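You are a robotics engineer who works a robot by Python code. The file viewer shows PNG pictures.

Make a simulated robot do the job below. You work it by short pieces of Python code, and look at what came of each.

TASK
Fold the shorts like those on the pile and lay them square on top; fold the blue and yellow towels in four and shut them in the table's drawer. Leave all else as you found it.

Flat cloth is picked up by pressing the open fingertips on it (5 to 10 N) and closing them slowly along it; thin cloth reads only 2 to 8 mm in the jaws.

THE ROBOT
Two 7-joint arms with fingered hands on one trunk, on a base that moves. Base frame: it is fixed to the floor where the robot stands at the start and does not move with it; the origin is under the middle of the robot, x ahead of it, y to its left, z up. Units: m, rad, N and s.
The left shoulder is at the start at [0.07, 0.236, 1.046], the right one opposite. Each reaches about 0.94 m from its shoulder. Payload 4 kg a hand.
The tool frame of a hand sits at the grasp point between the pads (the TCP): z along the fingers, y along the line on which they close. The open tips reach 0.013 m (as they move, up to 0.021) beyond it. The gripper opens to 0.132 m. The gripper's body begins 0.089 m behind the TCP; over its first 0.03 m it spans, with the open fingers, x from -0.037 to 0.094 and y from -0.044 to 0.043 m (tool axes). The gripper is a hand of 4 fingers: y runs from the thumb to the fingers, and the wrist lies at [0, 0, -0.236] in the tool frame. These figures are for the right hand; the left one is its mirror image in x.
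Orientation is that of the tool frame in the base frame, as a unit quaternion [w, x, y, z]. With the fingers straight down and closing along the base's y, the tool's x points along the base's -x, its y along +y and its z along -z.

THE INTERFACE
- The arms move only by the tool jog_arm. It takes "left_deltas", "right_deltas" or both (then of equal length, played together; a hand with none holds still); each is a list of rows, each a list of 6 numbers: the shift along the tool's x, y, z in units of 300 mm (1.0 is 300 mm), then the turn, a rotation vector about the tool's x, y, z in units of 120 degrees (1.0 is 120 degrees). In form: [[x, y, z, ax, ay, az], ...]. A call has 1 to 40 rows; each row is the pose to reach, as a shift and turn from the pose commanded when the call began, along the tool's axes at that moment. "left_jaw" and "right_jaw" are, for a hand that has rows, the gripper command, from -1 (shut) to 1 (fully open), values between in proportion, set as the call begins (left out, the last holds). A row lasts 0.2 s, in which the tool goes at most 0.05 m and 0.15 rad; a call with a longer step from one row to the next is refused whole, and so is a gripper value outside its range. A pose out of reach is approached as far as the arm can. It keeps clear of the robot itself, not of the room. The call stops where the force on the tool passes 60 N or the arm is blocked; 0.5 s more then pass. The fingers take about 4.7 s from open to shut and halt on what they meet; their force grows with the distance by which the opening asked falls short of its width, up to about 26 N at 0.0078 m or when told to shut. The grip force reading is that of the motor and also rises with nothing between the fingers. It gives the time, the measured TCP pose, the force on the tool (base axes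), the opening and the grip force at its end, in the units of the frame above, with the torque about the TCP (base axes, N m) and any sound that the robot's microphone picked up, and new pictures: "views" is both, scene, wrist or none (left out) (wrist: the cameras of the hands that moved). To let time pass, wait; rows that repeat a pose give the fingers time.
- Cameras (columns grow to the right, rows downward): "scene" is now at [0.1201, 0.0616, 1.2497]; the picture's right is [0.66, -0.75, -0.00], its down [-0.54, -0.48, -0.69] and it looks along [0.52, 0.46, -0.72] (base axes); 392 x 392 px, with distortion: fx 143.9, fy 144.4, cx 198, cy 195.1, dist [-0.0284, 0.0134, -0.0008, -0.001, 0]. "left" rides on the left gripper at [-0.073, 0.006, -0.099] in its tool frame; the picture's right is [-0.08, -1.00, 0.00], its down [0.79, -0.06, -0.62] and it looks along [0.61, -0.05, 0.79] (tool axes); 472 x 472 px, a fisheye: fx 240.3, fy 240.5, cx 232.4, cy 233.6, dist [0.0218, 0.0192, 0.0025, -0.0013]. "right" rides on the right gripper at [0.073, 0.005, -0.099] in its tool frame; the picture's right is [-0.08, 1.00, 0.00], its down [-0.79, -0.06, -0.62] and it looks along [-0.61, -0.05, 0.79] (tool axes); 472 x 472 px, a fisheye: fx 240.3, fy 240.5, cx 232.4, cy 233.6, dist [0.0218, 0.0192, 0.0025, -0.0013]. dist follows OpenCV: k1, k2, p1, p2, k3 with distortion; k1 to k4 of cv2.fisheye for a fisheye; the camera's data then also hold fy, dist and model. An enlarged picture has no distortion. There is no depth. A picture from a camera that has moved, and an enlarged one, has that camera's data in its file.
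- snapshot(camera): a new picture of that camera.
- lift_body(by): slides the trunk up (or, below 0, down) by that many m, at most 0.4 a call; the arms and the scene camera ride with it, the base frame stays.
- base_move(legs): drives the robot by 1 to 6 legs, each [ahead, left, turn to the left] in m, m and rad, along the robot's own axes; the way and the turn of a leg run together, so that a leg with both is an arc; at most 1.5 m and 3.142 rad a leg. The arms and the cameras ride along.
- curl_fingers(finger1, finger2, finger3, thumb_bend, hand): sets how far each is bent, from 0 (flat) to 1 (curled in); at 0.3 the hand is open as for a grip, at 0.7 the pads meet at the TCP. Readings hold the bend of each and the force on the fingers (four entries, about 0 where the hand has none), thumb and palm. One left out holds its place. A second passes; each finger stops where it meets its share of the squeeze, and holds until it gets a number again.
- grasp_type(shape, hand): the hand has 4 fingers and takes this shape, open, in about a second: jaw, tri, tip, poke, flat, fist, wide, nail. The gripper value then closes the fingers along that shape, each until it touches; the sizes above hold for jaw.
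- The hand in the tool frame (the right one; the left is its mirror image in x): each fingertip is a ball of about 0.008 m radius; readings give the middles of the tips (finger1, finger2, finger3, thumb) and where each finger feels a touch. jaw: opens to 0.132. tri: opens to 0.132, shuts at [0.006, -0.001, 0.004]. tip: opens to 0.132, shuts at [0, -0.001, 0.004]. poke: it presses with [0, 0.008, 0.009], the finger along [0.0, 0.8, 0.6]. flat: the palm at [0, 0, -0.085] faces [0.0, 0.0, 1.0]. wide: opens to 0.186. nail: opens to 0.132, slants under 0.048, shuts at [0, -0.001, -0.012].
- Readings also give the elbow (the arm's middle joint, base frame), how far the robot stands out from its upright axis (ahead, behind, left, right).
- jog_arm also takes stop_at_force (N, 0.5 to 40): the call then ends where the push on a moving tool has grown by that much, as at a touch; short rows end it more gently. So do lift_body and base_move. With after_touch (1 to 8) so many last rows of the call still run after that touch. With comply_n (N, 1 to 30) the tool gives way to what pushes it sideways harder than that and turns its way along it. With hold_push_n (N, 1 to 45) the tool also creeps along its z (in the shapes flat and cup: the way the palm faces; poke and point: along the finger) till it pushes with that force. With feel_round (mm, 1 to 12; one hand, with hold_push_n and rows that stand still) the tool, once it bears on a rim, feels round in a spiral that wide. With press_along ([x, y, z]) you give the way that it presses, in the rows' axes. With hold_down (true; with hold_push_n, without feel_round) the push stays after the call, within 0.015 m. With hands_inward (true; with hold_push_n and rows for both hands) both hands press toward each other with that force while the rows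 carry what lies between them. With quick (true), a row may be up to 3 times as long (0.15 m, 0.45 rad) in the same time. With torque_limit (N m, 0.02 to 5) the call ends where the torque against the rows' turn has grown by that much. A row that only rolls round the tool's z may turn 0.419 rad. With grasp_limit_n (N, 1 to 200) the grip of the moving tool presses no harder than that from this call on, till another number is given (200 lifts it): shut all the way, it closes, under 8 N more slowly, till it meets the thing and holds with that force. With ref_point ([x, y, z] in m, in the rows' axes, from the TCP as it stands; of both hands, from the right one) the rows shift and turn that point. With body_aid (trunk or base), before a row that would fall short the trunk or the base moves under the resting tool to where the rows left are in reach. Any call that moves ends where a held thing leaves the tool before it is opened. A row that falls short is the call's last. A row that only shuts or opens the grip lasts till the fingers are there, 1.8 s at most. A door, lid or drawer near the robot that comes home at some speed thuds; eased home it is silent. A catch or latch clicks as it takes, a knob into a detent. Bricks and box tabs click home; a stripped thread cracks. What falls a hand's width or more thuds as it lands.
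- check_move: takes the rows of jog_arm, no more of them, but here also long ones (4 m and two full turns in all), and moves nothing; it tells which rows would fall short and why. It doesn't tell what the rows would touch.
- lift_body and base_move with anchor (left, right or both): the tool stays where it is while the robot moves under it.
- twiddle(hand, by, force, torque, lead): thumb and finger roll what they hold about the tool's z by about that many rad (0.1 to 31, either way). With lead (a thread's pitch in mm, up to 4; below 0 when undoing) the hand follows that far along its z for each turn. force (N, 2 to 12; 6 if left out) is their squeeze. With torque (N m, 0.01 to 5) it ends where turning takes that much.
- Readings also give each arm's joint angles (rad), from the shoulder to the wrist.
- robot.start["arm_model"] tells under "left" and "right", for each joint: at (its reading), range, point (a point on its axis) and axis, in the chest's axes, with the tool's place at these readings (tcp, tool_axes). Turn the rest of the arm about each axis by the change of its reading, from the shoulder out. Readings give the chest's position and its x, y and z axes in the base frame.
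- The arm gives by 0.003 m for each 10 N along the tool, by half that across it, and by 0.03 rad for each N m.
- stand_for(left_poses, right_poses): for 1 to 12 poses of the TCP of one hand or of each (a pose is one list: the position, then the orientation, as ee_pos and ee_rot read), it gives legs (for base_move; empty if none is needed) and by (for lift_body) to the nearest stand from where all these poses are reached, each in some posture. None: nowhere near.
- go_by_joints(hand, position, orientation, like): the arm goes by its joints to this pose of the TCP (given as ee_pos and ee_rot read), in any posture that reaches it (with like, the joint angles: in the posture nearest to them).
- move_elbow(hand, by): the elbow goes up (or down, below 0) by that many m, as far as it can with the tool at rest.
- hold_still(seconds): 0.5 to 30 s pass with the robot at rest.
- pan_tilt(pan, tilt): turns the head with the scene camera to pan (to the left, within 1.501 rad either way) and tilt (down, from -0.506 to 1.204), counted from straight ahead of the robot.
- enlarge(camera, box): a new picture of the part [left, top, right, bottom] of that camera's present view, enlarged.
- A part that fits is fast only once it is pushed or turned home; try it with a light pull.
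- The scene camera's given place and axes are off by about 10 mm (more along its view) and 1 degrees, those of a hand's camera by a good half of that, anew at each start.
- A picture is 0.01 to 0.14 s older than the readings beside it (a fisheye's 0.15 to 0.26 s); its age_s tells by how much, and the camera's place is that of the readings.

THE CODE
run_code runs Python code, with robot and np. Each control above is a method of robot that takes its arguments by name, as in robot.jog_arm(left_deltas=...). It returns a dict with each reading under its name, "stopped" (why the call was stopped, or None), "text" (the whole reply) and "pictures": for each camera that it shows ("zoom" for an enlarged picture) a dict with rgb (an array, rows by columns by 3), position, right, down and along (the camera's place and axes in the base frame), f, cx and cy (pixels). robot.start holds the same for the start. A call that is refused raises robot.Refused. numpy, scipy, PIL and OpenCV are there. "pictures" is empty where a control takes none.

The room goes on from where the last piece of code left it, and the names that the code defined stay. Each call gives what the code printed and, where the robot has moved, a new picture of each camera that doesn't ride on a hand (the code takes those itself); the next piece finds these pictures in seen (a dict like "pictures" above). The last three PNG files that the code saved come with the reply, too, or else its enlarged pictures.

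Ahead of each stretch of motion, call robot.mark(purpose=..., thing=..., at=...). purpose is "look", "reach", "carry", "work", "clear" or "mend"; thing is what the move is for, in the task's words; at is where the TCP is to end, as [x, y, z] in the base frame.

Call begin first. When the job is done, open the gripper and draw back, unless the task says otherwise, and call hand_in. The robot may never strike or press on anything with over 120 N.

Request:
begin()

```text
The code runs in /workdir/runs/start0.
time: 0.0
left_ee_pos: [0.3439, 0.4383, 0.8972]
left_ee_rot: [-0.001, -0.002, 1.0, -0.003]
left_force: [0.0, 0.0, 0.0]
left_torque: [0.0, 0.0, 0.0]
left_opening: 0.1319
left_grasp_force: 0.0
left_shape: jaw
left_bend: [0.3, 0.3, 0.3, 0.3]
left_finger forces: [0.1, 0.1, 0.0, 0.0, 0.0, 0.0]
left_fingertips: [[-0.022, 0.0738, 0.0051], [-0.0002, 0.0738, 0.0045], [0.0231, 0.0737, 0.0056], [-0.0001, -0.0759, 0.0042]]
left_joint angles: [0.164, 2.398, -0.19, 2.257, -1.002, 0.627, -2.417]
left_elbow: [0.059, 0.475, 1.3001]
right_ee_pos: [0.5271, 0.0626, 0.8714]
right_ee_rot: [0.001, 0.001, 1.0, 0.0]
right_force: [0.0, 0.0, 0.0]
right_torque: [0.0, 0.0, 0.0]
right_opening: 0.1319
right_grasp_force: 0.1
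right_shape: jaw
right_bend: [0.3, 0.3, 0.3, 0.3]
right_finger forces: [0.0, 0.0, 0.0, 0.1, 0.1, 0.0]
right_fingertips: [[0.0234, 0.0737, 0.0048], [-0.0003, 0.0744, 0.0048], [-0.0228, 0.0744, 0.005], [0.0002, -0.0748, 0.0045]]
right_joint angles: [2.168, -0.068, -2.007, 1.403, -1.199, 0.661, 1.466]
right_elbow: [0.3621, -0.184, 1.229]
trunk travel left (down, up): [-0.525, 0.415]
robot x, y, heading: [0.0033, 0.0005, 0.001]
stands out: [0.58, 0.29, 0.56, 0.3]
chest position: [0.0017, 0.0012, 1.0482]
chest axes: [[1.0, 0.0, -0.0015], [0.0, 1.0, -0.0011], [0.0015, 0.0011, 1.0]]
head pan, tilt: [0.724, 0.801]
at 0 s; pictures: scene
```

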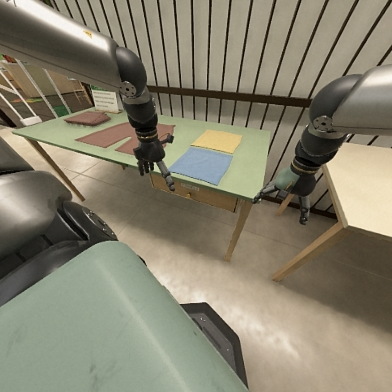

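```python
import numpy as np, json
from PIL import Image
print(robot.start.keys())
for k,v in robot.start.items():
    if k not in ('pictures','text'): print(k, v)
p=robot.start['pictures']['scene']
print({k:v for k,v in p.items() if k!='rgb'})
r=robot.enlarge(camera='scene', box=[0,60,200,260])
print(r['text'])
print({k:(v if k!='rgb' else v.shape) for k,v in r['pictures']['zoom'].items()})
r=robot.enlarge(camera='scene', box=[130,100,290,260])
r=robot.enlarge(camera='scene', box=[50,70,150,170])
```

```text
dict_keys(['stopped', 'text', 'time', 'left_ee_pos', 'left_ee_rot', 'left_force', 'left_torque', 'left_opening', 'left_grasp_force', 'left_shape', 'left_bend', 'left_finger forces', 'left_fingertips', 'left_joint angles', 'left_elbow', 'right_ee_pos', 'right_ee_rot', 'right_force', 'right_torque', 'right_opening', 'right_grasp_force', 'right_shape', 'right_bend', 'right_finger forces', 'right_fingertips', 'right_joint angles', 'right_elbow', 'trunk travel left (down, up)', 'robot x, y, heading', 'stands out', 'chest position', 'chest axes', 'head pan, tilt', 'pictures', 'arm_model'])
stopped None
time 0.0
left_ee_pos [0.3439, 0.4383, 0.8972]
left_ee_rot [-0.001, -0.002, 1.0, -0.003]
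left_force [0.0, 0.0, 0.0]
left_torque [0.0, 0.0, 0.0]
left_opening 0.1319
left_grasp_force 0.0
left_shape jaw
left_bend [0.3, 0.3, 0.3, 0.3]
left_finger forces [0.1, 0.1, 0.0, 0.0, 0.0, 0.0]
left_fingertips [[-0.022, 0.0738, 0.0051], [-0.0002, 0.0738, 0.0045], [0.0231, 0.0737, 0.0056], [-0.0001, -0.0759, 0.0042]]
left_joint angles [0.164, 2.398, -0.19, 2.257, -1.002, 0.627, -2.417]
left_elbow [0.059, 0.475, 1.3001]
right_ee_pos [0.5271, 0.0626, 0.8714]
right_ee_rot [0.001, 0.001, 1.0, 0.0]
right_force [0.0, 0.0, 0.0]
right_torque [0.0, 0.0, 0.0]
right_opening 0.1319
right_grasp_force 0.1
right_shape jaw
right_bend [0.3, 0.3, 0.3, 0.3]
right_finger forces [0.0, 0.0, 0.0, 0.1, 0.1, 0.0]
right_fingertips [[0.0234, 0.0737, 0.0048], [-0.0003, 0.0744, 0.0048], [-0.0228, 0.0744, 0.005], [0.0002, -0.0748, 0.0045]]
right_joint angles [2.168, -0.068, -2.007, 1.403, -1.199, 0.661, 1.466]
right_elbow [0.3621, -0.184, 1.229]
trunk travel left (down, up) [-0.525, 0.415]
robot x, y, heading [0.0033, 0.0005, 0.001]
stands out [0.58, 0.29, 0.56, 0.3]
chest position [0.0017, 0.0012, 1.0482]
chest axes [[1.0, 0.0, -0.0015], [0.0, 1.0, -0.0011], [0.0015, 0.0011, 1.0]]
head pan, tilt [0.724, 0.801]
arm_model {'left': {'at': [0.16424, 2.39861, -0.19111, 2.25654, -1.00234, 0.62692, -2.41711], 'range': [[-1.15192, 2.96706], [-0.40143, 2.56563], [-2.56563, 2.56563], [0.03491, 2.51327], [-1.46608, 1.46608], [-2.00713, 2.00713], [-3.00197, 3.00197]], 'point': [[0.0684, 0.1612, -0.0017], [0.0684, 0.2344, -0.0016], [0.0558, 0.3048, 0.0741], [0.0573, 0.4735, 0.252], [0.3101, 0.4031, 0.1491], [0.3406, 0.4375, 0.0854], [0.3407, 0.4373, 0.0304]], 'axis': [[0.0, -1.0, -0.0011], [0.9863, -0.0002, 0.165], [0.1215, -0.6758, -0.727], [-0.0777, 0.7237, -0.6857], [-0.5326, -0.6115, -0.5851], [-0.752, 0.6591,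 -0.0043], [-0.002, 0.0043, 1.0]], 'slides': [False, False, False, False, False, False, False], 'tcp': [0.3411, 0.4365, -0.1509], 'tool_axes': [[-1.0, -0.0048, -0.002], [-0.0048, 1.0, -0.0043], [0.002, -0.0043, -1.0]]}, 'right': {'at': [2.16787, -0.06772, -2.00678, 1.40359, -1.19956, 0.66235, 1.46625], 'range': [[-1.15192, 2.96706], [-0.40143, 2.56563], [-2.56563, 2.56563], [0.03491, 2.51327], [-1.46608, 1.46608], [-2.00713, 2.00713], [-3.00197, 3.00197]], 'point': [[0.0684, -0.1634, -0.0021], [0.0684, -0.2366, -0.0021], [0.1543, -0.2296, 0.0565], [0.3606, -0.1849, 0.1812], [0.4753, 0.0655, 0.1212], [0.5236, 0.0605, 0.0595], [0.5238, 0.0605, 0.0045]], 'axis': [[0.0, -1.0, -0.0011], [0.5635, 0.0009, -0.8261], [0.8242, 0.0671, 0.5623], [-0.5344, 0.4206, 0.7332], [0.7815, -0.0845, 0.6181], [0.1061, 0.9943, 0.0017], [0.0042, 0.0013, -1.0]], 'slides': [False, False, False, False, False, False, False], 'tcp': [0.5246, 0.0608, -0.1769], 'tool_axes': [[-1.0, 0.0019, -0.0042], [0.0019, 1.0, 0.0013], [0.0042, 0.0013, -1.0]]}}
{'position': array([0.1201, 0.0616, 1.2497]), 'right': array([ 6.624e-01, -7.491e-01, -2.000e-04]), 'down': array([-0.5392, -0.4766, -0.6944]), 'along': array([ 0.5201,  0.4601, -0.7196]), 'f': 143.9, 'cx': 198.0, 'cy': 195.1, 'fy': 144.4, 'dist': array([-0.0284,  0.0134, -0.0008, -0.001 ,  0.    ]), 'model': 'radial', 'age_s': 0.038}
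1.94 times; it has an f, cx and cy of its own
{'position': array([0.1201, 0.0616, 1.2497]), 'right': array([ 6.624e-01, -7.491e-01, -2.000e-04]), 'down': array([-0.5392, -0.4766, -0.6944]), 'along': array([ 0.5201,  0.4601, -0.7196]), 'f': 279.4, 'cx': 386.0, 'cy': 264.7, 'age_s': 0.038, 'rgb': (392, 392, 3)}
at 0 s; pictures: 002_zoom.png, 003_zoom.png, 004_zoom.png
```

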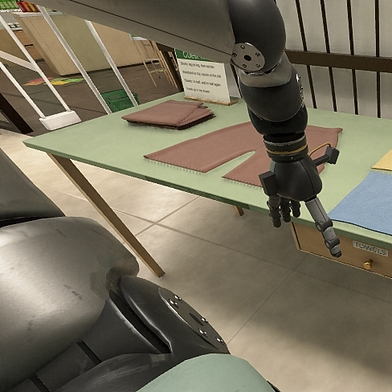

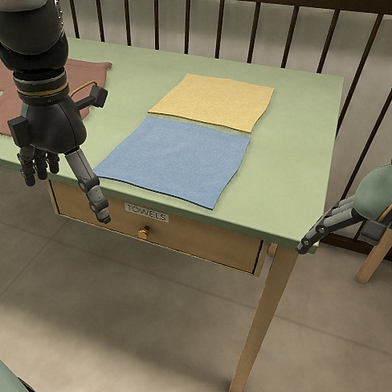

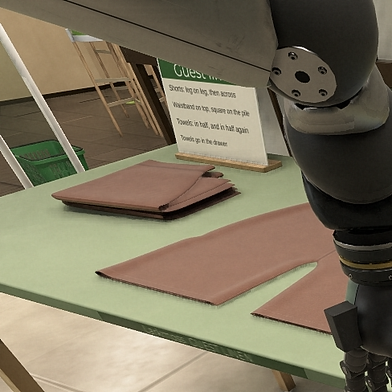

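```python
def save(p,name,scale=1):
    im=Image.fromarray(p['rgb'])
    if scale!=1: im=im.resize((int(im.width*scale),int(im.height*scale)),Image.LANCZOS)
    im.save(name)
r=robot.enlarge(camera='scene', box=[80,78,130,128]); save(r['pictures']['zoom'],'sign.png',2)
r=robot.snapshot(camera='left'); pl=r['pictures']['left']; save(pl,'l.png',1.6)
print({k:v for k,v in pl.items() if k!='rgb'})
r=robot.snapshot(camera='right'); pr=r['pictures']['right']; save(pr,'r.png',1.6)
print({k:v for k,v in pr.items() if k!='rgb'})
```

```text
{'position': array([0.4167, 0.4451, 0.995 ]), 'right': array([ 0.0814, -0.9967,  0.0052]), 'down': array([-0.7836, -0.0608,  0.6183]), 'along': array([-0.6159, -0.0544, -0.7859]), 'f': 240.3, 'cx': 232.4, 'cy': 233.6, 'fy': 240.5, 'dist': array([ 0.0218,  0.0192,  0.0025, -0.0013]), 'model': 'fisheye', 'age_s': 0.244}
{'position': array([0.4541, 0.0683, 0.9696]), 'right': array([8.010e-02, 9.967e-01, 1.000e-04]), 'down': array([ 0.7844, -0.0631,  0.6171]), 'along': array([ 0.6151, -0.0495, -0.7869]), 'f': 240.3, 'cx': 232.4, 'cy': 233.6, 'fy': 240.5, 'dist': array([ 0.0218,  0.0192,  0.0025, -0.0013]), 'model': 'fisheye', 'age_s': 0.221}
at 0 s; pictures: sign.png, l.png, r.png
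```

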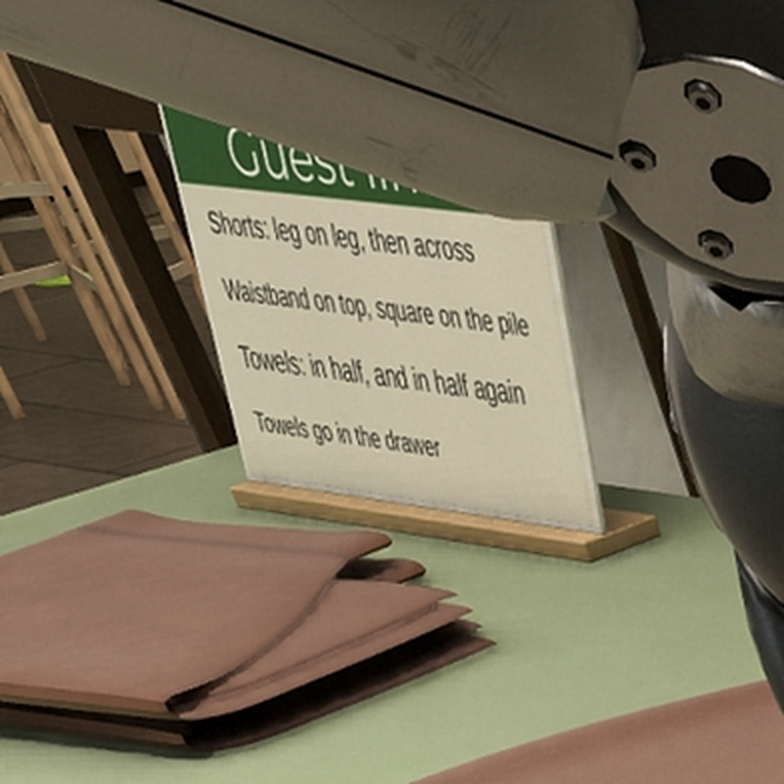

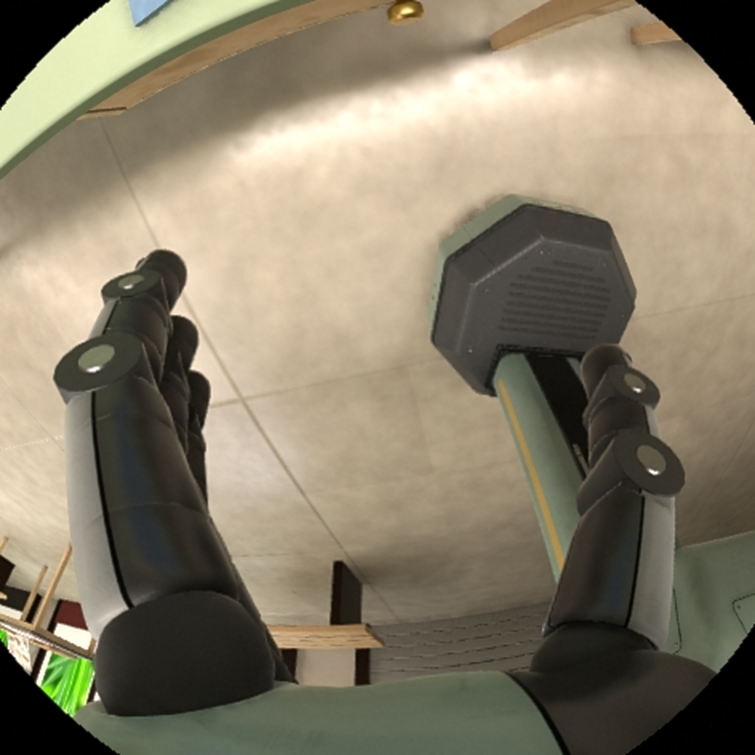

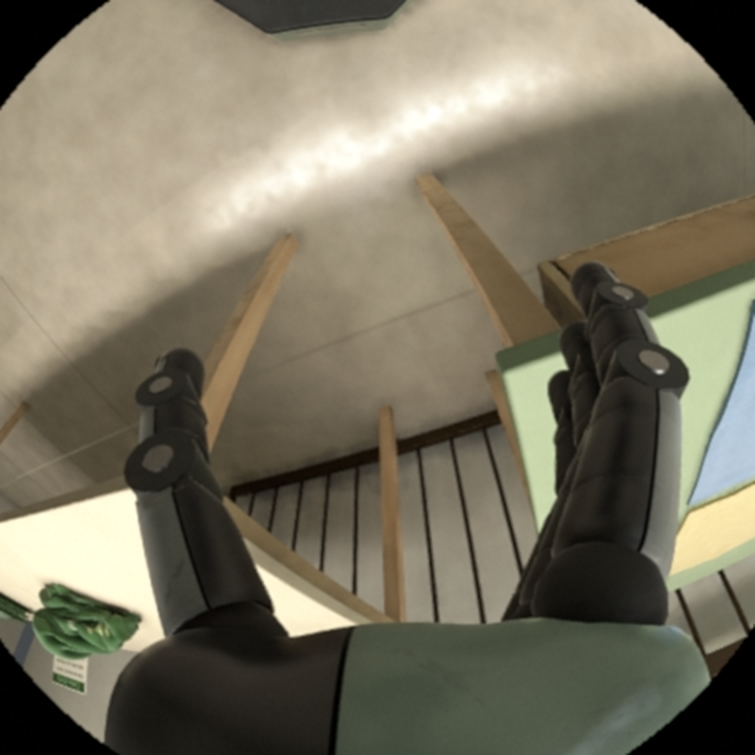

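```python
import cv2
from scipy.spatial.transform import Rotation as Rot
def ray(p,u,v):
    fx=p['f']; fy=p.get('fy',fx)
    K=np.array([[fx,0,p['cx']],[0,fy,p['cy']],[0,0,1.]])
    pt=np.array([[[u,v]]],float)
    m=p.get('model')
    if m=='fisheye':
        x=(u-p['cx'])/fx; y=(v-p['cy'])/fy; td=np.hypot(x,y); k=p['dist']; t=td
        for _ in range(20):
            f=t*(1+k[0]*t**2+k[1]*t**4+k[2]*t**6+k[3]*t**8)-td
            df=1+3*k[0]*t**2+5*k[1]*t**4+7*k[2]*t**6+9*k[3]*t**8
            t-=f/df
        c=np.array([np.sin(t)*x/max(td,1e-9),np.sin(t)*y/max(td,1e-9),np.cos(t)])
    elif m=='radial':
        x,y=cv2.undistortPointsIter(pt,K,np.array(p['dist']),None,None,(3,100,1e-9))[0,0]; c=np.array([x,y,1.])
    else:
        c=np.array([(u-p['cx'])/fx,(v-p['cy'])/fy,1.])
    d=c[0]*np.array(p['right'])+c[1]*np.array(p['down'])+c[2]*np.array(p['along'])
    return np.array(p['position']),d/np.linalg.norm(d)
def onz(p,u,v,z):
    o,d=ray(p,u,v); return o+d*(z-o[2])/d[2]
def proj(p,P):
    P=np.asarray(P,float); q=P-np.array(p['position'])
    X=q@np.array(p['right']);Y=q@np.array(p['down']);Z=q@np.array(p['along'])
    fx=p['f']; fy=p.get('fy',fx); m=p.get('model')
    if m=='fisheye':
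        r=np.hypot(X,Y); t=np.arctan2(r,Z); k=p['dist']
        td=t*(1+k[0]*t**2+k[1]*t**4+k[2]*t**6+k[3]*t**8); s=td/np.maximum(r,1e-9)
        u=fx*X*s+p['cx']; v=fy*Y*s+p['cy']; bad=t>1.4
    else:
        Zs=np.maximum(Z,1e-6); x=X/Zs;y=Y/Zs; bad=Z<=0
        if m=='radial':
            k1,k2,p1,p2,k3=p['dist']; r2=x*x+y*y; g=1+k1*r2+k2*r2**2+k3*r2**3
            x,y=x*g+2*p1*x*y+p2*(r2+2*x*x), y*g+p1*(r2+2*y*y)+2*p2*x*y
        u=fx*x+p['cx']; v=fy*y+p['cy']
    u=np.where(bad,-1e4,u); v=np.where(bad,-1e4,v)
    return np.stack([u,v],-1)
def tri(rays):
    A=np.zeros((3,3));b=np.zeros(3)
    for o,d in rays:
        M=np.eye(3)-np.outer(d,d);A+=M;b+=M@o
    P=np.linalg.solve(A,b)
    return P,[round(float(np.linalg.norm(np.cross(P-o,d))),4) for o,d in rays]
S0=robot.start['pictures']['scene']
z1=robot.enlarge(camera='scene', box=[215,165,275,225])['pictures']['zoom']; save(z1,'a.png',2)
z2=robot.enlarge(camera='right', box=[280,140,400,260])['pictures']['zoom']; save(z2,'b.png',2)
z3=robot.enlarge(camera='scene', box=[145,155,215,225])['pictures']['zoom']; save(z3,'c.png',2)
print(z2['rgb'].shape)
```

```text
(472, 472, 3)
at 0 s; pictures: a.png, b.png, c.png
```

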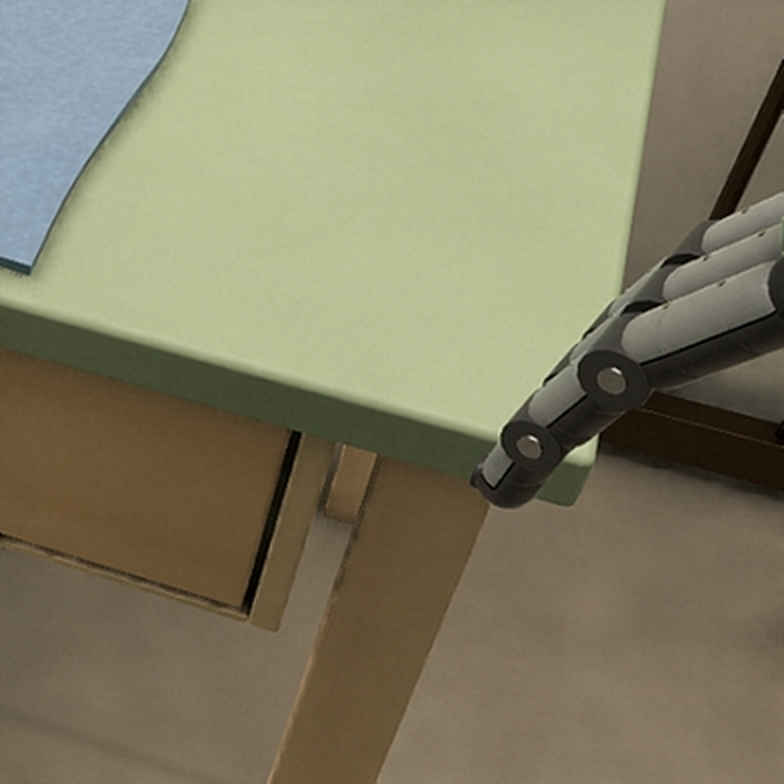

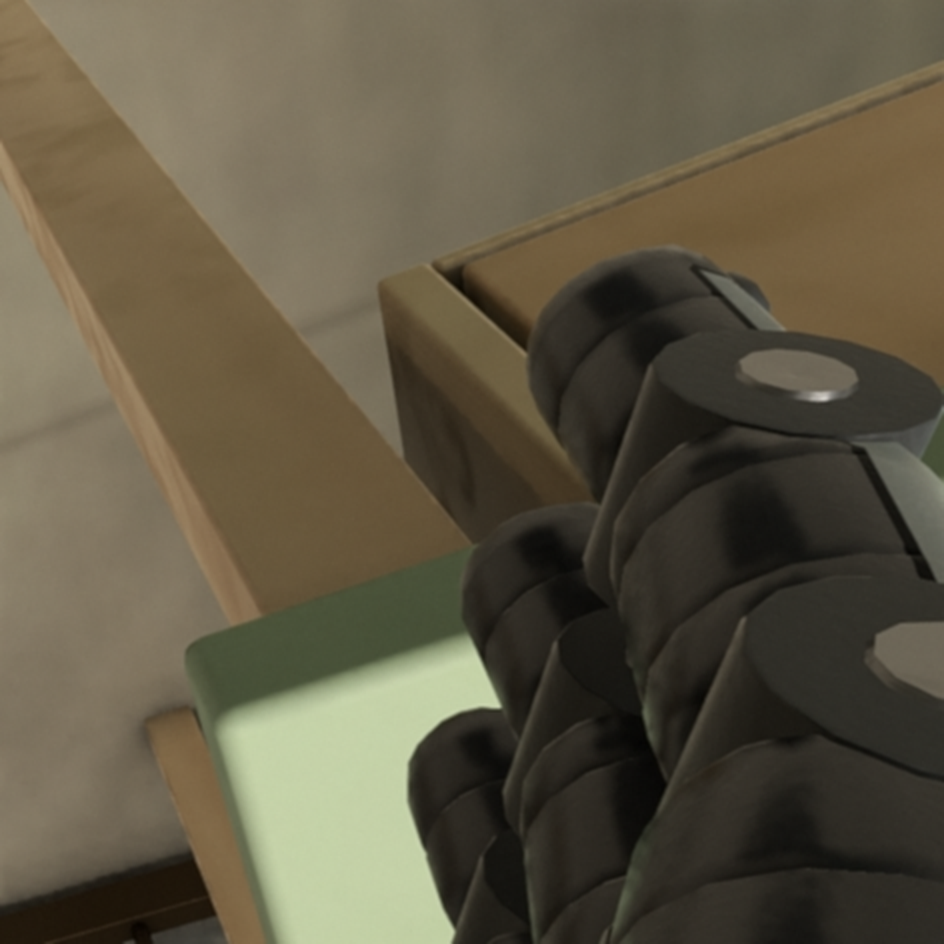

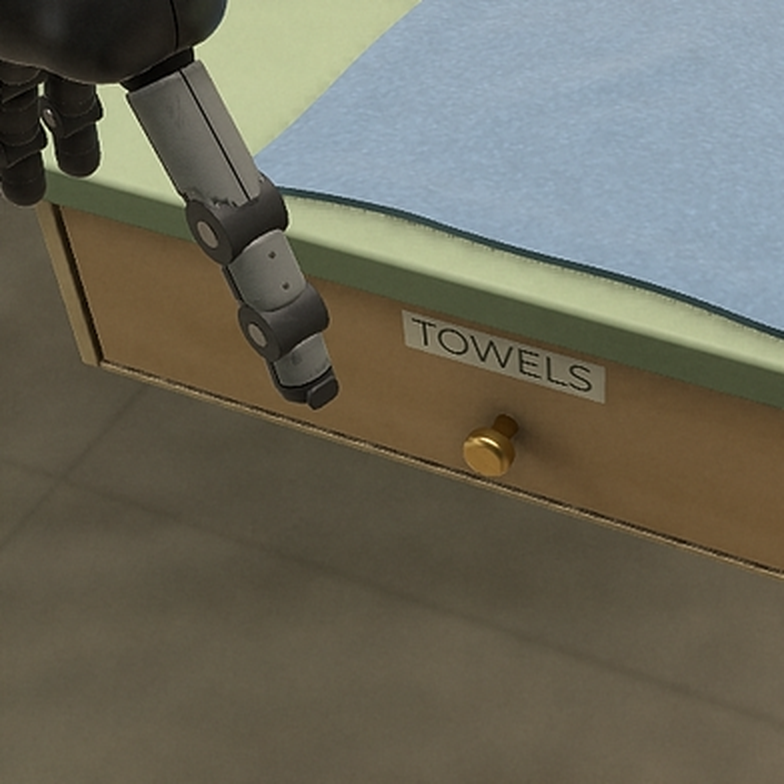

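```python
print('corner top',tri([ray(z1,594/2,467/2),ray(z2,215/2,720/2)]))
print('corner bot',tri([ray(z1,577/2,505/2),ray(z2,187/2,648/2)]))
print('frame',tri([ray(z1,277/2,630/2),ray(z2,380/2,280/2)]))
print('knob',tri([ray(z3,489/2,453/2),ray(pl,405/1.6,13/1.6)]))
print('frameL',tri([ray(z3,85/2,364/2),ray(pl,125/1.6,111/1.6)]))
print('leg foot', onz(S0,226,260,0), onz(pr,428/1.6,177/1.6,0))
def ortho(p,z,x0,x1,y0,y1,res=0.002,frame=None,grid=0.1):
    # picture: up = +x, left = +y (in frame)
    xs=np.arange(x1,x0,-res); ys=np.arange(y1,y0,-res)
    X,Y=np.meshgrid(xs,ys,indexing='ij')
    P=np.stack([X,Y,np.full_like(X,z)],-1)
    if frame is not None: P=frame(P)
    uv=proj(p,P).astype(np.float32)
    im=cv2.remap(p['rgb'],uv[...,0],uv[...,1],cv2.INTER_CUBIC)
    im=np.ascontiguousarray(im)
    if grid:
        ov=im.copy()
        for gx in np.arange(np.ceil(x0/grid)*grid,x1,grid):
            r=int(round((x1-gx)/res)); cv2.line(ov,(0,r),(im.shape[1],r),(255,0,0),1); cv2.putText(im,'%.2f'%gx,(2,r-2),0,0.4,(255,255,255),1);cv2.putText(ov,'%.2f'%gx,(2,r-2),0,0.4,(255,255,255),1)
        for gy in np.arange(np.ceil(y0/grid)*grid,y1,grid):
            c=int(round((y1-gy)/res)); cv2.line(ov,(c,0),(c,im.shape[0]),(255,0,0),1); cv2.putText(im,'%.2f'%gy,(c+2,12),0,0.4,(255,255,255),1);cv2.putText(ov,'%.2f'%gy,(c+2,12),0,0.4,(255,255,255),1)
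        im=cv2.addWeighted(im,0.7,ov,0.3,0)
    return im
```

```text
corner top (array([0.57998461, 0.1275248 , 0.81435353]), [0.0006, 0.0006])
corner bot (array([0.57931129, 0.12754172, 0.79739701]), [0.0011, 0.0011])
frame (array([0.58584206, 0.20964855, 0.65132538]), [0.0012, 0.0012])
knob (array([0.47904272, 0.43268703, 0.71856157]), [0.0086, 0.0086])
frameL (array([0.41997606, 0.67490774, 0.65596653]), [0.013, 0.013])
leg foot [0.61057652 0.17909788 0.        ] [0.61524736 0.19280163 0.        ]
at 0 s; pictures: none, as the robot has not moved
```

```python
zl=robot.enlarge(camera='left', box=[0,0,200,130])['pictures']['zoom']; save(zl,'a.png',2); print(zl['rgb'].shape)
zr=robot.enlarge(camera='right', box=[350,150,472,380])['pictures']['zoom']; save(zr,'b.png',2); print(zr['rgb'].shape)
Image.fromarray(ortho(S0,0.78,-0.2,1.4,0,2.0,res=0.002)).save('c.png')
```

```text
(472, 472, 3)
(472, 472, 3)
at 0 s; pictures: a.png, b.png, c.png
```

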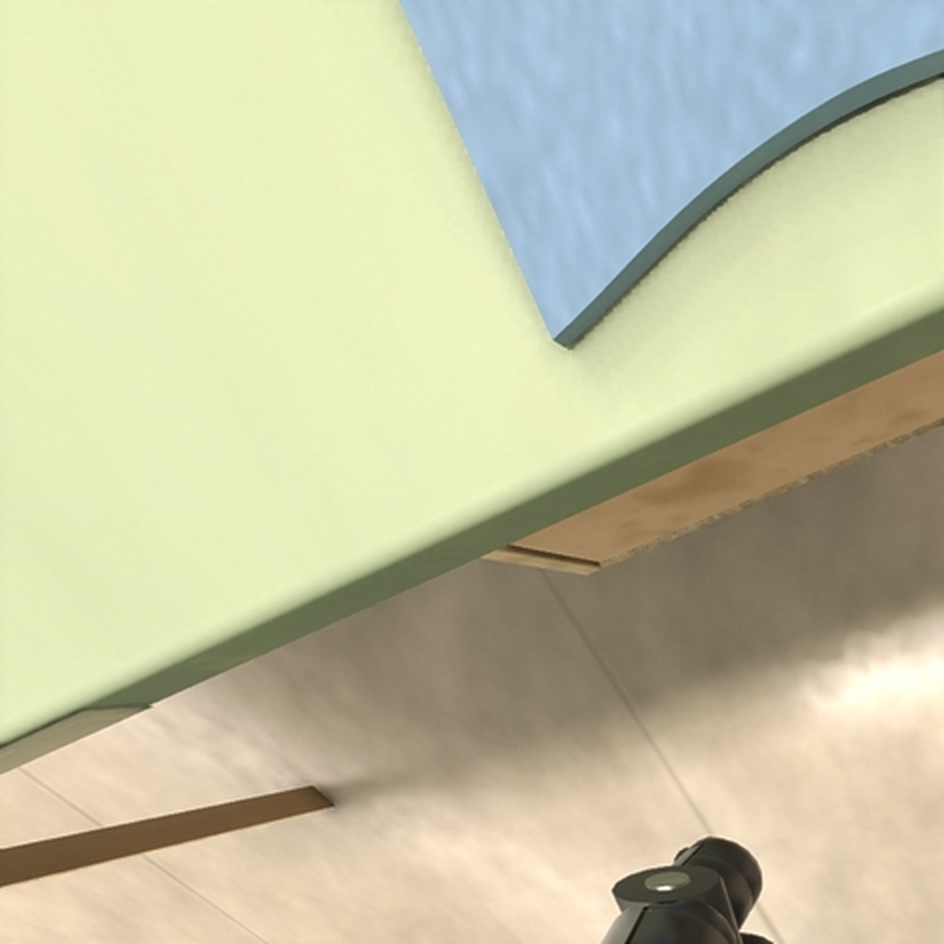

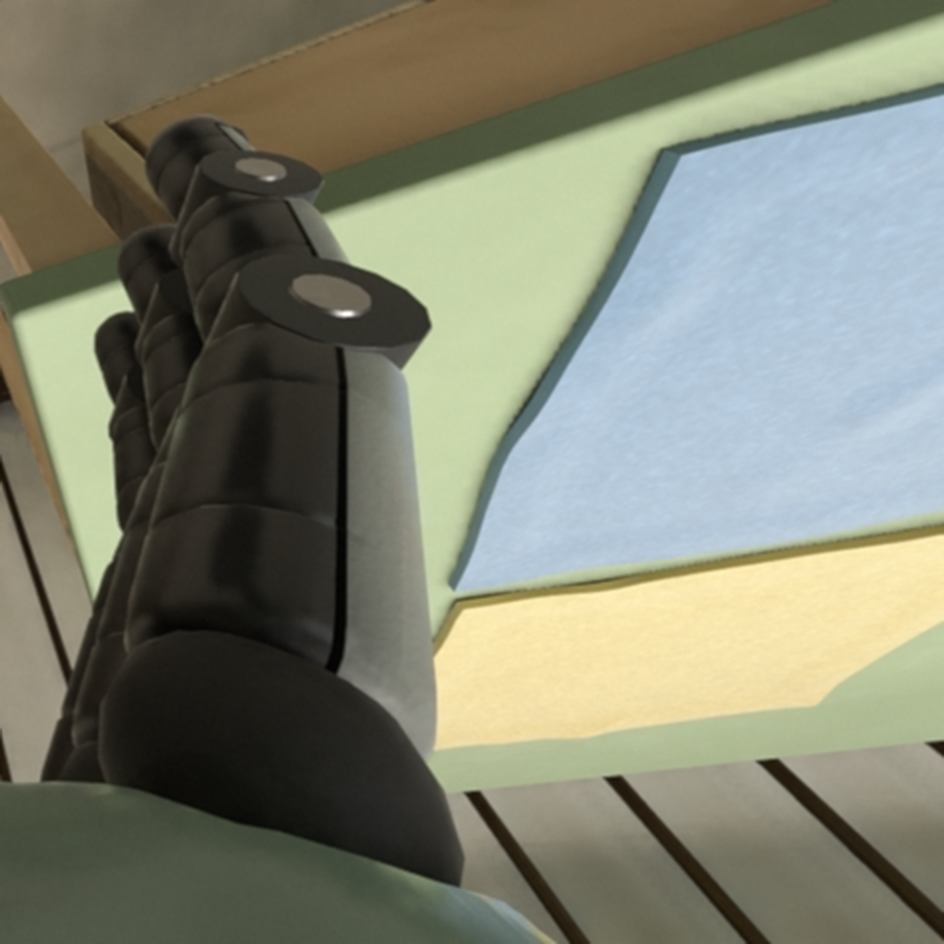

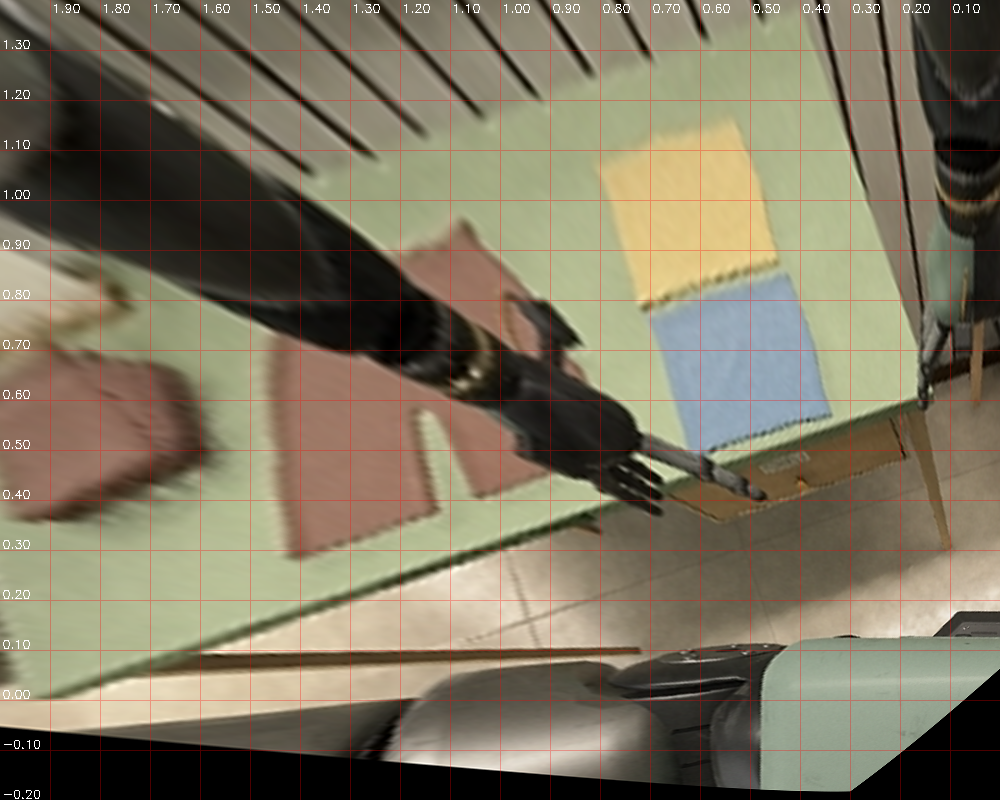

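```python
print('blue near right',tri([ray(z1,31/2,263/2),ray(zr,678/2,155/2)]))
for z in [0.76,0.78,0.79,0.80,0.81,0.82]:
    a=onz(zl,60/2,717/2,z);b=onz(zl,940/2,302/2,z)
    c=onz(zr,330/2,211/2,z);d=onz(zr,940/2,14/2,z)
    e=onz(z1,0,305/2,z);f=onz(z1,490/2,444/2,z); g=onz(z3,50/2,176/2,z)
    n=np.array([np.cos(.325),np.sin(.325),0])
    print(z,[round(float(q@n),4) for q in (a,b,c,d,e,f,g)], np.degrees(np.arctan2(*(a-b)[:2]*[-1,1])).round(2),np.degrees(np.arctan2(*(d-c)[:2]*[-1,1])).round(2),np.degrees(np.arctan2(*(g-f)[:2]*[-1,1])).round(2))
    print('   blue NL',onz(zl,557/2,338/2,z+.004).round(3),'blue NR',onz(zr,678/2,155/2,z+.004).round(3),onz(z1,31/2,263/2,z+.004).round(3))
```

```text
blue near right (array([0.54824441, 0.32142148, 0.80207558]), [0.0025, 0.0025])
0.76 [0.6088, 0.6166, 0.6364, 0.6336, 0.6445, 0.6435, 0.6389] 19.77 19.56 19.09
   blue NL [0.475 0.582 0.764] blue NR [0.567 0.375 0.764] [0.588 0.345 0.764]
0.78 [0.6027, 0.6099, 0.6188, 0.6163, 0.6236, 0.6227, 0.6182] 19.77 19.56 19.09
   blue NL [0.47  0.57  0.784] blue NR [0.556 0.345 0.784] [0.569 0.334 0.784]
0.79 [0.5996, 0.6065, 0.61, 0.6076, 0.6132, 0.6123, 0.6079] 19.77 19.56 19.09
   blue NL [0.468 0.564 0.794] blue NR [0.55  0.33  0.794] [0.559 0.328 0.794]
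0.8 [0.5966, 0.6031, 0.6012, 0.599, 0.6027, 0.6019, 0.5976] 19.77 19.56 19.09
   blue NL [0.465 0.558 0.804] blue NR [0.545 0.315 0.804] [0.55  0.322 0.804]
0.81 [0.5935, 0.5997, 0.5924, 0.5903, 0.5923, 0.5915, 0.5873] 19.77 19.56 19.09
   blue NL [0.463 0.552 0.814] blue NR [0.539 0.3   0.814] [0.54  0.316 0.814]
0.82 [0.5905, 0.5963, 0.5836, 0.5816, 0.5819, 0.581, 0.5769] 19.77 19.56 19.09
   blue NL [0.46  0.547 0.824] blue NR [0.534 0.285 0.824] [0.53  0.31  0.824]
at 0 s; pictures: none, as the robot has not moved
```

```python
TH=np.radians(19.4); ZT=0.80
def Rz(a): return np.array([[np.cos(a),-np.sin(a),0],[np.sin(a),np.cos(a),0],[0,0,1]])
def T2B(P): return np.asarray(P,float)@Rz(TH).T
def B2T(P): return np.asarray(P,float)@Rz(TH)
zz=robot.enlarge(camera='scene', box=[10,70,150,210])['pictures']['zoom']
Image.fromarray(ortho(S0,ZT,0.4,1.5,-0.2,2.1,res=0.002,frame=T2B)).save('c.png')
zp=robot.enlarge(camera='scene', box=[60,92,116,148])['pictures']['zoom']; save(zp,'a.png',2.5)
Image.fromarray(ortho(zz,ZT,0.5,1.5,0.7,2.1,res=0.0014,frame=T2B)).save('b.png')
```

```text
at 0 s; pictures: c.png, a.png, b.png
```

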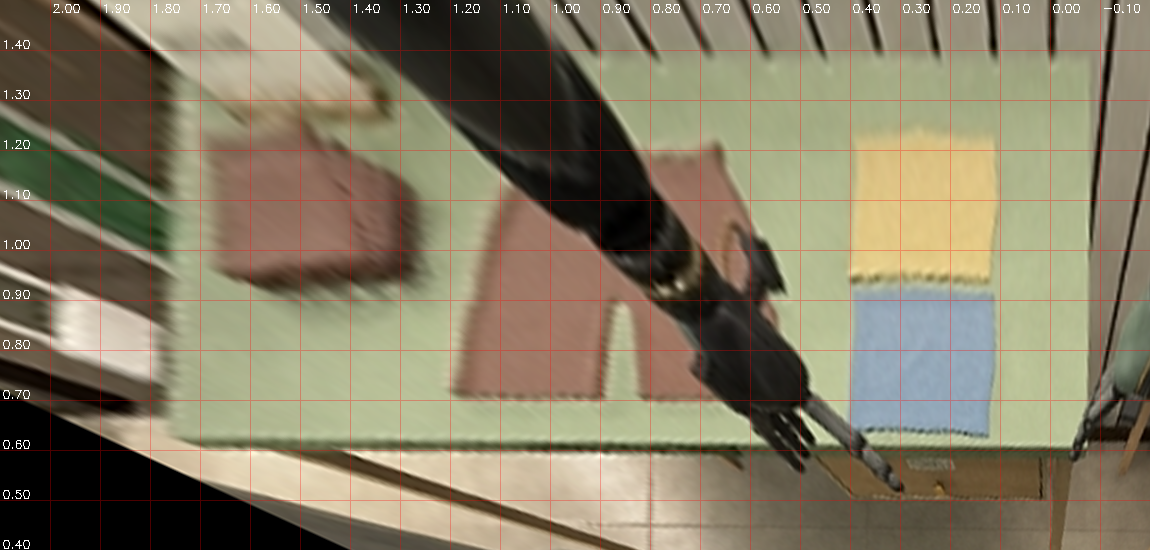

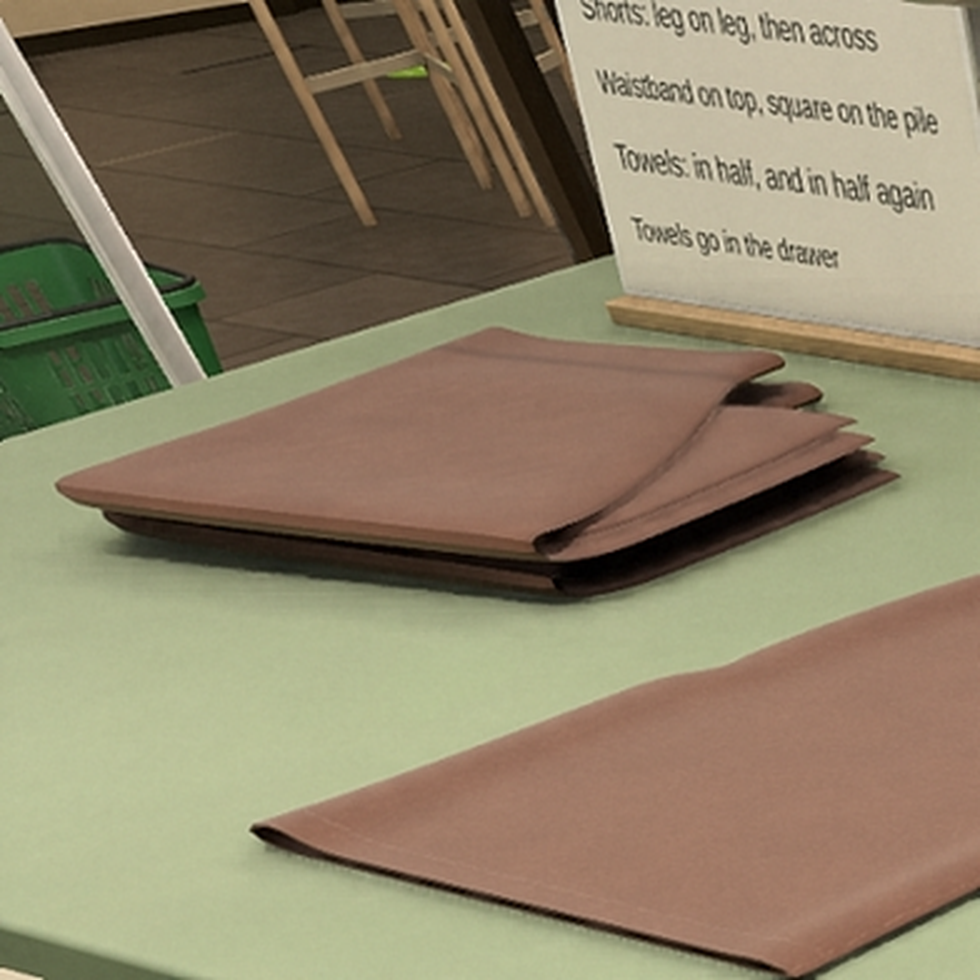

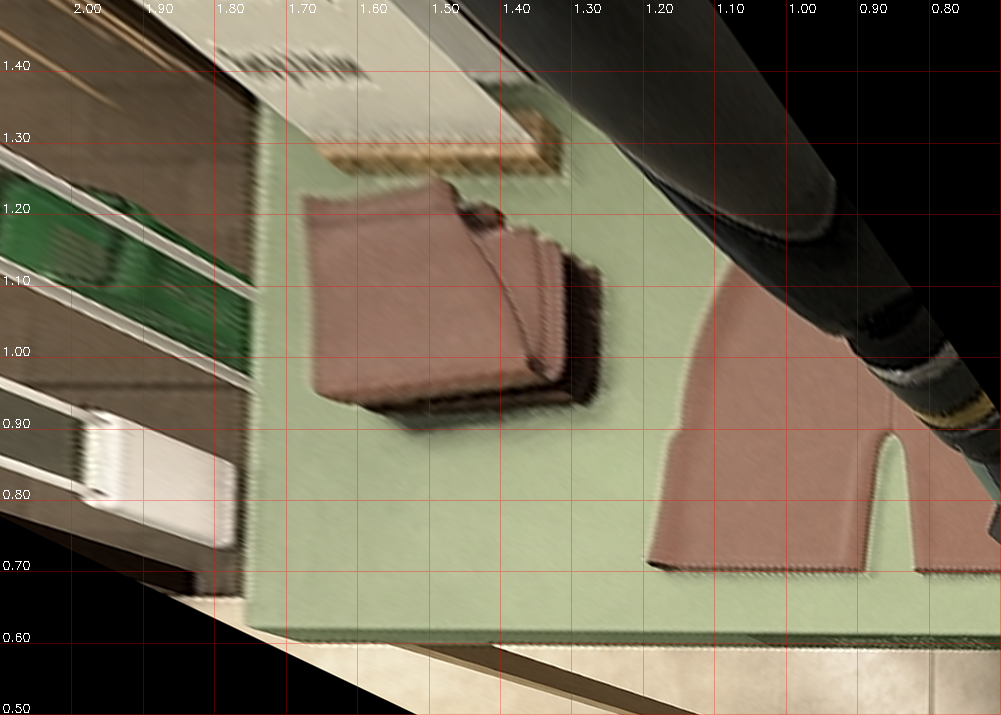

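```python
import time
za=robot.enlarge(camera='left', box=[240,100,472,400])['pictures']['zoom']; save(za,'a.png',2)
for uv in [(432,320),(440,250),(512,197),(600,218),(635,290),(490,392)]:
    print(uv, onz(pl,uv[0]/1.6,uv[1]/1.6,0.1).round(3))
AM=robot.start['arm_model']
def fk(side,q):
    m=AM[side]; R=np.eye(3); t=np.zeros(3); pts=[]
    for i in range(7):
        a=np.array(m['axis'][i]);a=a/np.linalg.norm(a);p=np.array(m['point'][i])
        pts.append(R@p+t)
        Ri=Rot.from_rotvec(a*(q[i]-m['at'][i])).as_matrix()
        t=R@(p-Ri@p)+t; R=R@Ri
    return R@np.array(m['tcp'])+t, R@np.array(m['tool_axes']).T, np.array(pts)
for s in ('left','right'):
    p,R,pts=fk(s,np.zeros(7)); print(s,p.round(3),'\n',R.round(2),'\n',pts.round(3))
```

```text
(432, 320) [-0.088  0.236  0.1  ]
(440, 250) [0.112 0.248 0.1  ]
(512, 197) [0.271 0.096 0.1  ]
(600, 218) [ 0.267 -0.159  0.1  ]
(635, 290) [ 0.087 -0.363  0.1  ]
(490, 392) [-0.329  0.002  0.1  ]
left [ 0.07   0.235 -0.944] 
 [[ 0.  1.  0.]
 [ 1. -0.  0.]
 [ 0.  0. -1.]] 
 [[ 0.068  0.161 -0.002]
 [ 0.068  0.234 -0.002]
 [ 0.069  0.234 -0.106]
 [ 0.1    0.235 -0.349]
 [ 0.069  0.235 -0.629]
 [ 0.069  0.235 -0.708]
 [ 0.07   0.235 -0.763]]
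right [ 0.07  -0.235 -0.945] 
 [[ 0.  1.  0.]
 [ 1. -0.  0.]
 [ 0.  0. -1.]] 
 [[ 0.068 -0.163 -0.002]
 [ 0.068 -0.237 -0.002]
 [ 0.069 -0.236 -0.106]
 [ 0.1   -0.236 -0.35 ]
 [ 0.069 -0.236 -0.63 ]
 [ 0.07  -0.236 -0.708]
 [ 0.07  -0.236 -0.763]]
at 0 s; pictures: a.png
```

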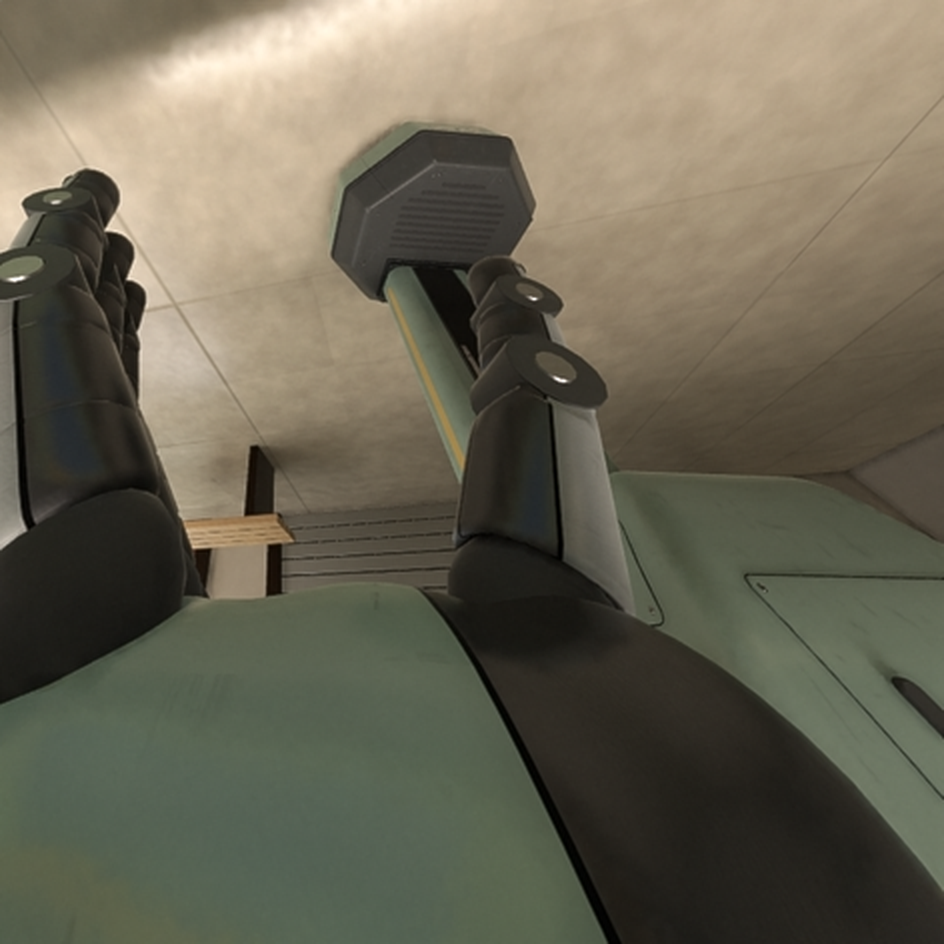

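```python
for uv in [(622,473),(800,478),(748,575),(900,528)]:
    o,d=ray(za,uv[0]/2,uv[1]/2)
    print(uv,[ (o+d*(x-o[0])/d[0]).round(3) for x in (0.10,0.14,0.18)])
for uv in [(385,290),(410,266),(465,268),(462,480)]:
    o,d=ray(za,uv[0]/2,uv[1]/2)
    print(uv,[ (o+d*(z-o[2])/d[2]).round(3) for z in (0.2,0.3,0.6,0.7)])
# chest top edge in the scene picture
for uv in [(120,240),(160,285),(210,345),(245,385)]:
    o,d=ray(S0,*uv); print(uv,[ (o+d*(z-o[2])/d[2]).round(3) for z in (1.15,1.1,1.05)])
for uv in [(185,304),(205,303),(240,338),(246,380)]:
    print(uv,onz(S0,*uv,0.2).round(3),onz(S0,*uv,0.3).round(3))
```

```text
(622, 473) [array([0.1  , 0.072, 0.87 ]), array([0.14 , 0.119, 0.886]), array([0.18 , 0.166, 0.902])]
(800, 478) [array([ 0.1  , -0.128,  0.87 ]), array([ 0.14 , -0.056,  0.886]), array([0.18 , 0.017, 0.902])]
(748, 575) [array([0.1  , 0.031, 0.946]), array([0.14 , 0.083, 0.952]), array([0.18 , 0.136, 0.958])]
(900, 528) [array([ 0.1  , -0.172,  0.912]), array([ 0.14 , -0.094,  0.922]), array([ 0.18 , -0.016,  0.933])]
(385, 290) [array([-0.211,  0.045,  0.2  ]), array([-0.132,  0.095,  0.3  ]), array([0.105, 0.246, 0.6  ]), array([0.184, 0.297, 0.7  ])]
(410, 266) [array([-0.109, -0.006,  0.2  ]), array([-0.043,  0.051,  0.3  ]), array([0.156, 0.221, 0.6  ]), array([0.222, 0.278, 0.7  ])]
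(465, 268) [array([-0.103, -0.183,  0.2  ]), array([-0.037, -0.104,  0.3  ]), array([0.159, 0.133, 0.6  ]), array([0.224, 0.212, 0.7  ])]
(462, 480) [array([-1.783, -0.939,  0.2  ]), array([-1.506, -0.765,  0.3  ]), array([-0.676, -0.243,  0.6  ]), array([-0.4  , -0.068,  0.7  ])]
(120, 240) [array([0.119, 0.138, 1.15 ]), array([0.118, 0.177, 1.1  ]), array([0.118, 0.215, 1.05 ])]
(160, 285) [array([0.12 , 0.093, 1.15 ]), array([0.121, 0.108, 1.1  ]), array([0.121, 0.124, 1.05 ])]
(210, 345) [array([0.121, 0.054, 1.15 ]), array([0.121, 0.05 , 1.1  ]), array([0.121, 0.047, 1.05 ])]
(245, 385) [array([0.122, 0.036, 1.15 ]), array([0.122, 0.023, 1.1  ]), array([0.123, 0.01 , 1.05 ])]
(185, 304) [0.16  0.199 0.2  ] [0.156 0.186 0.3  ]
(205, 303) [0.242 0.114 0.2  ] [0.23  0.109 0.3  ]
(240, 338) [ 0.249 -0.119  0.2  ] [ 0.237 -0.101  0.3  ]
(246, 380) [ 0.15  -0.205  0.2  ] [ 0.147 -0.18   0.3  ]
at 0 s; pictures: none, as the robot has not moved
```

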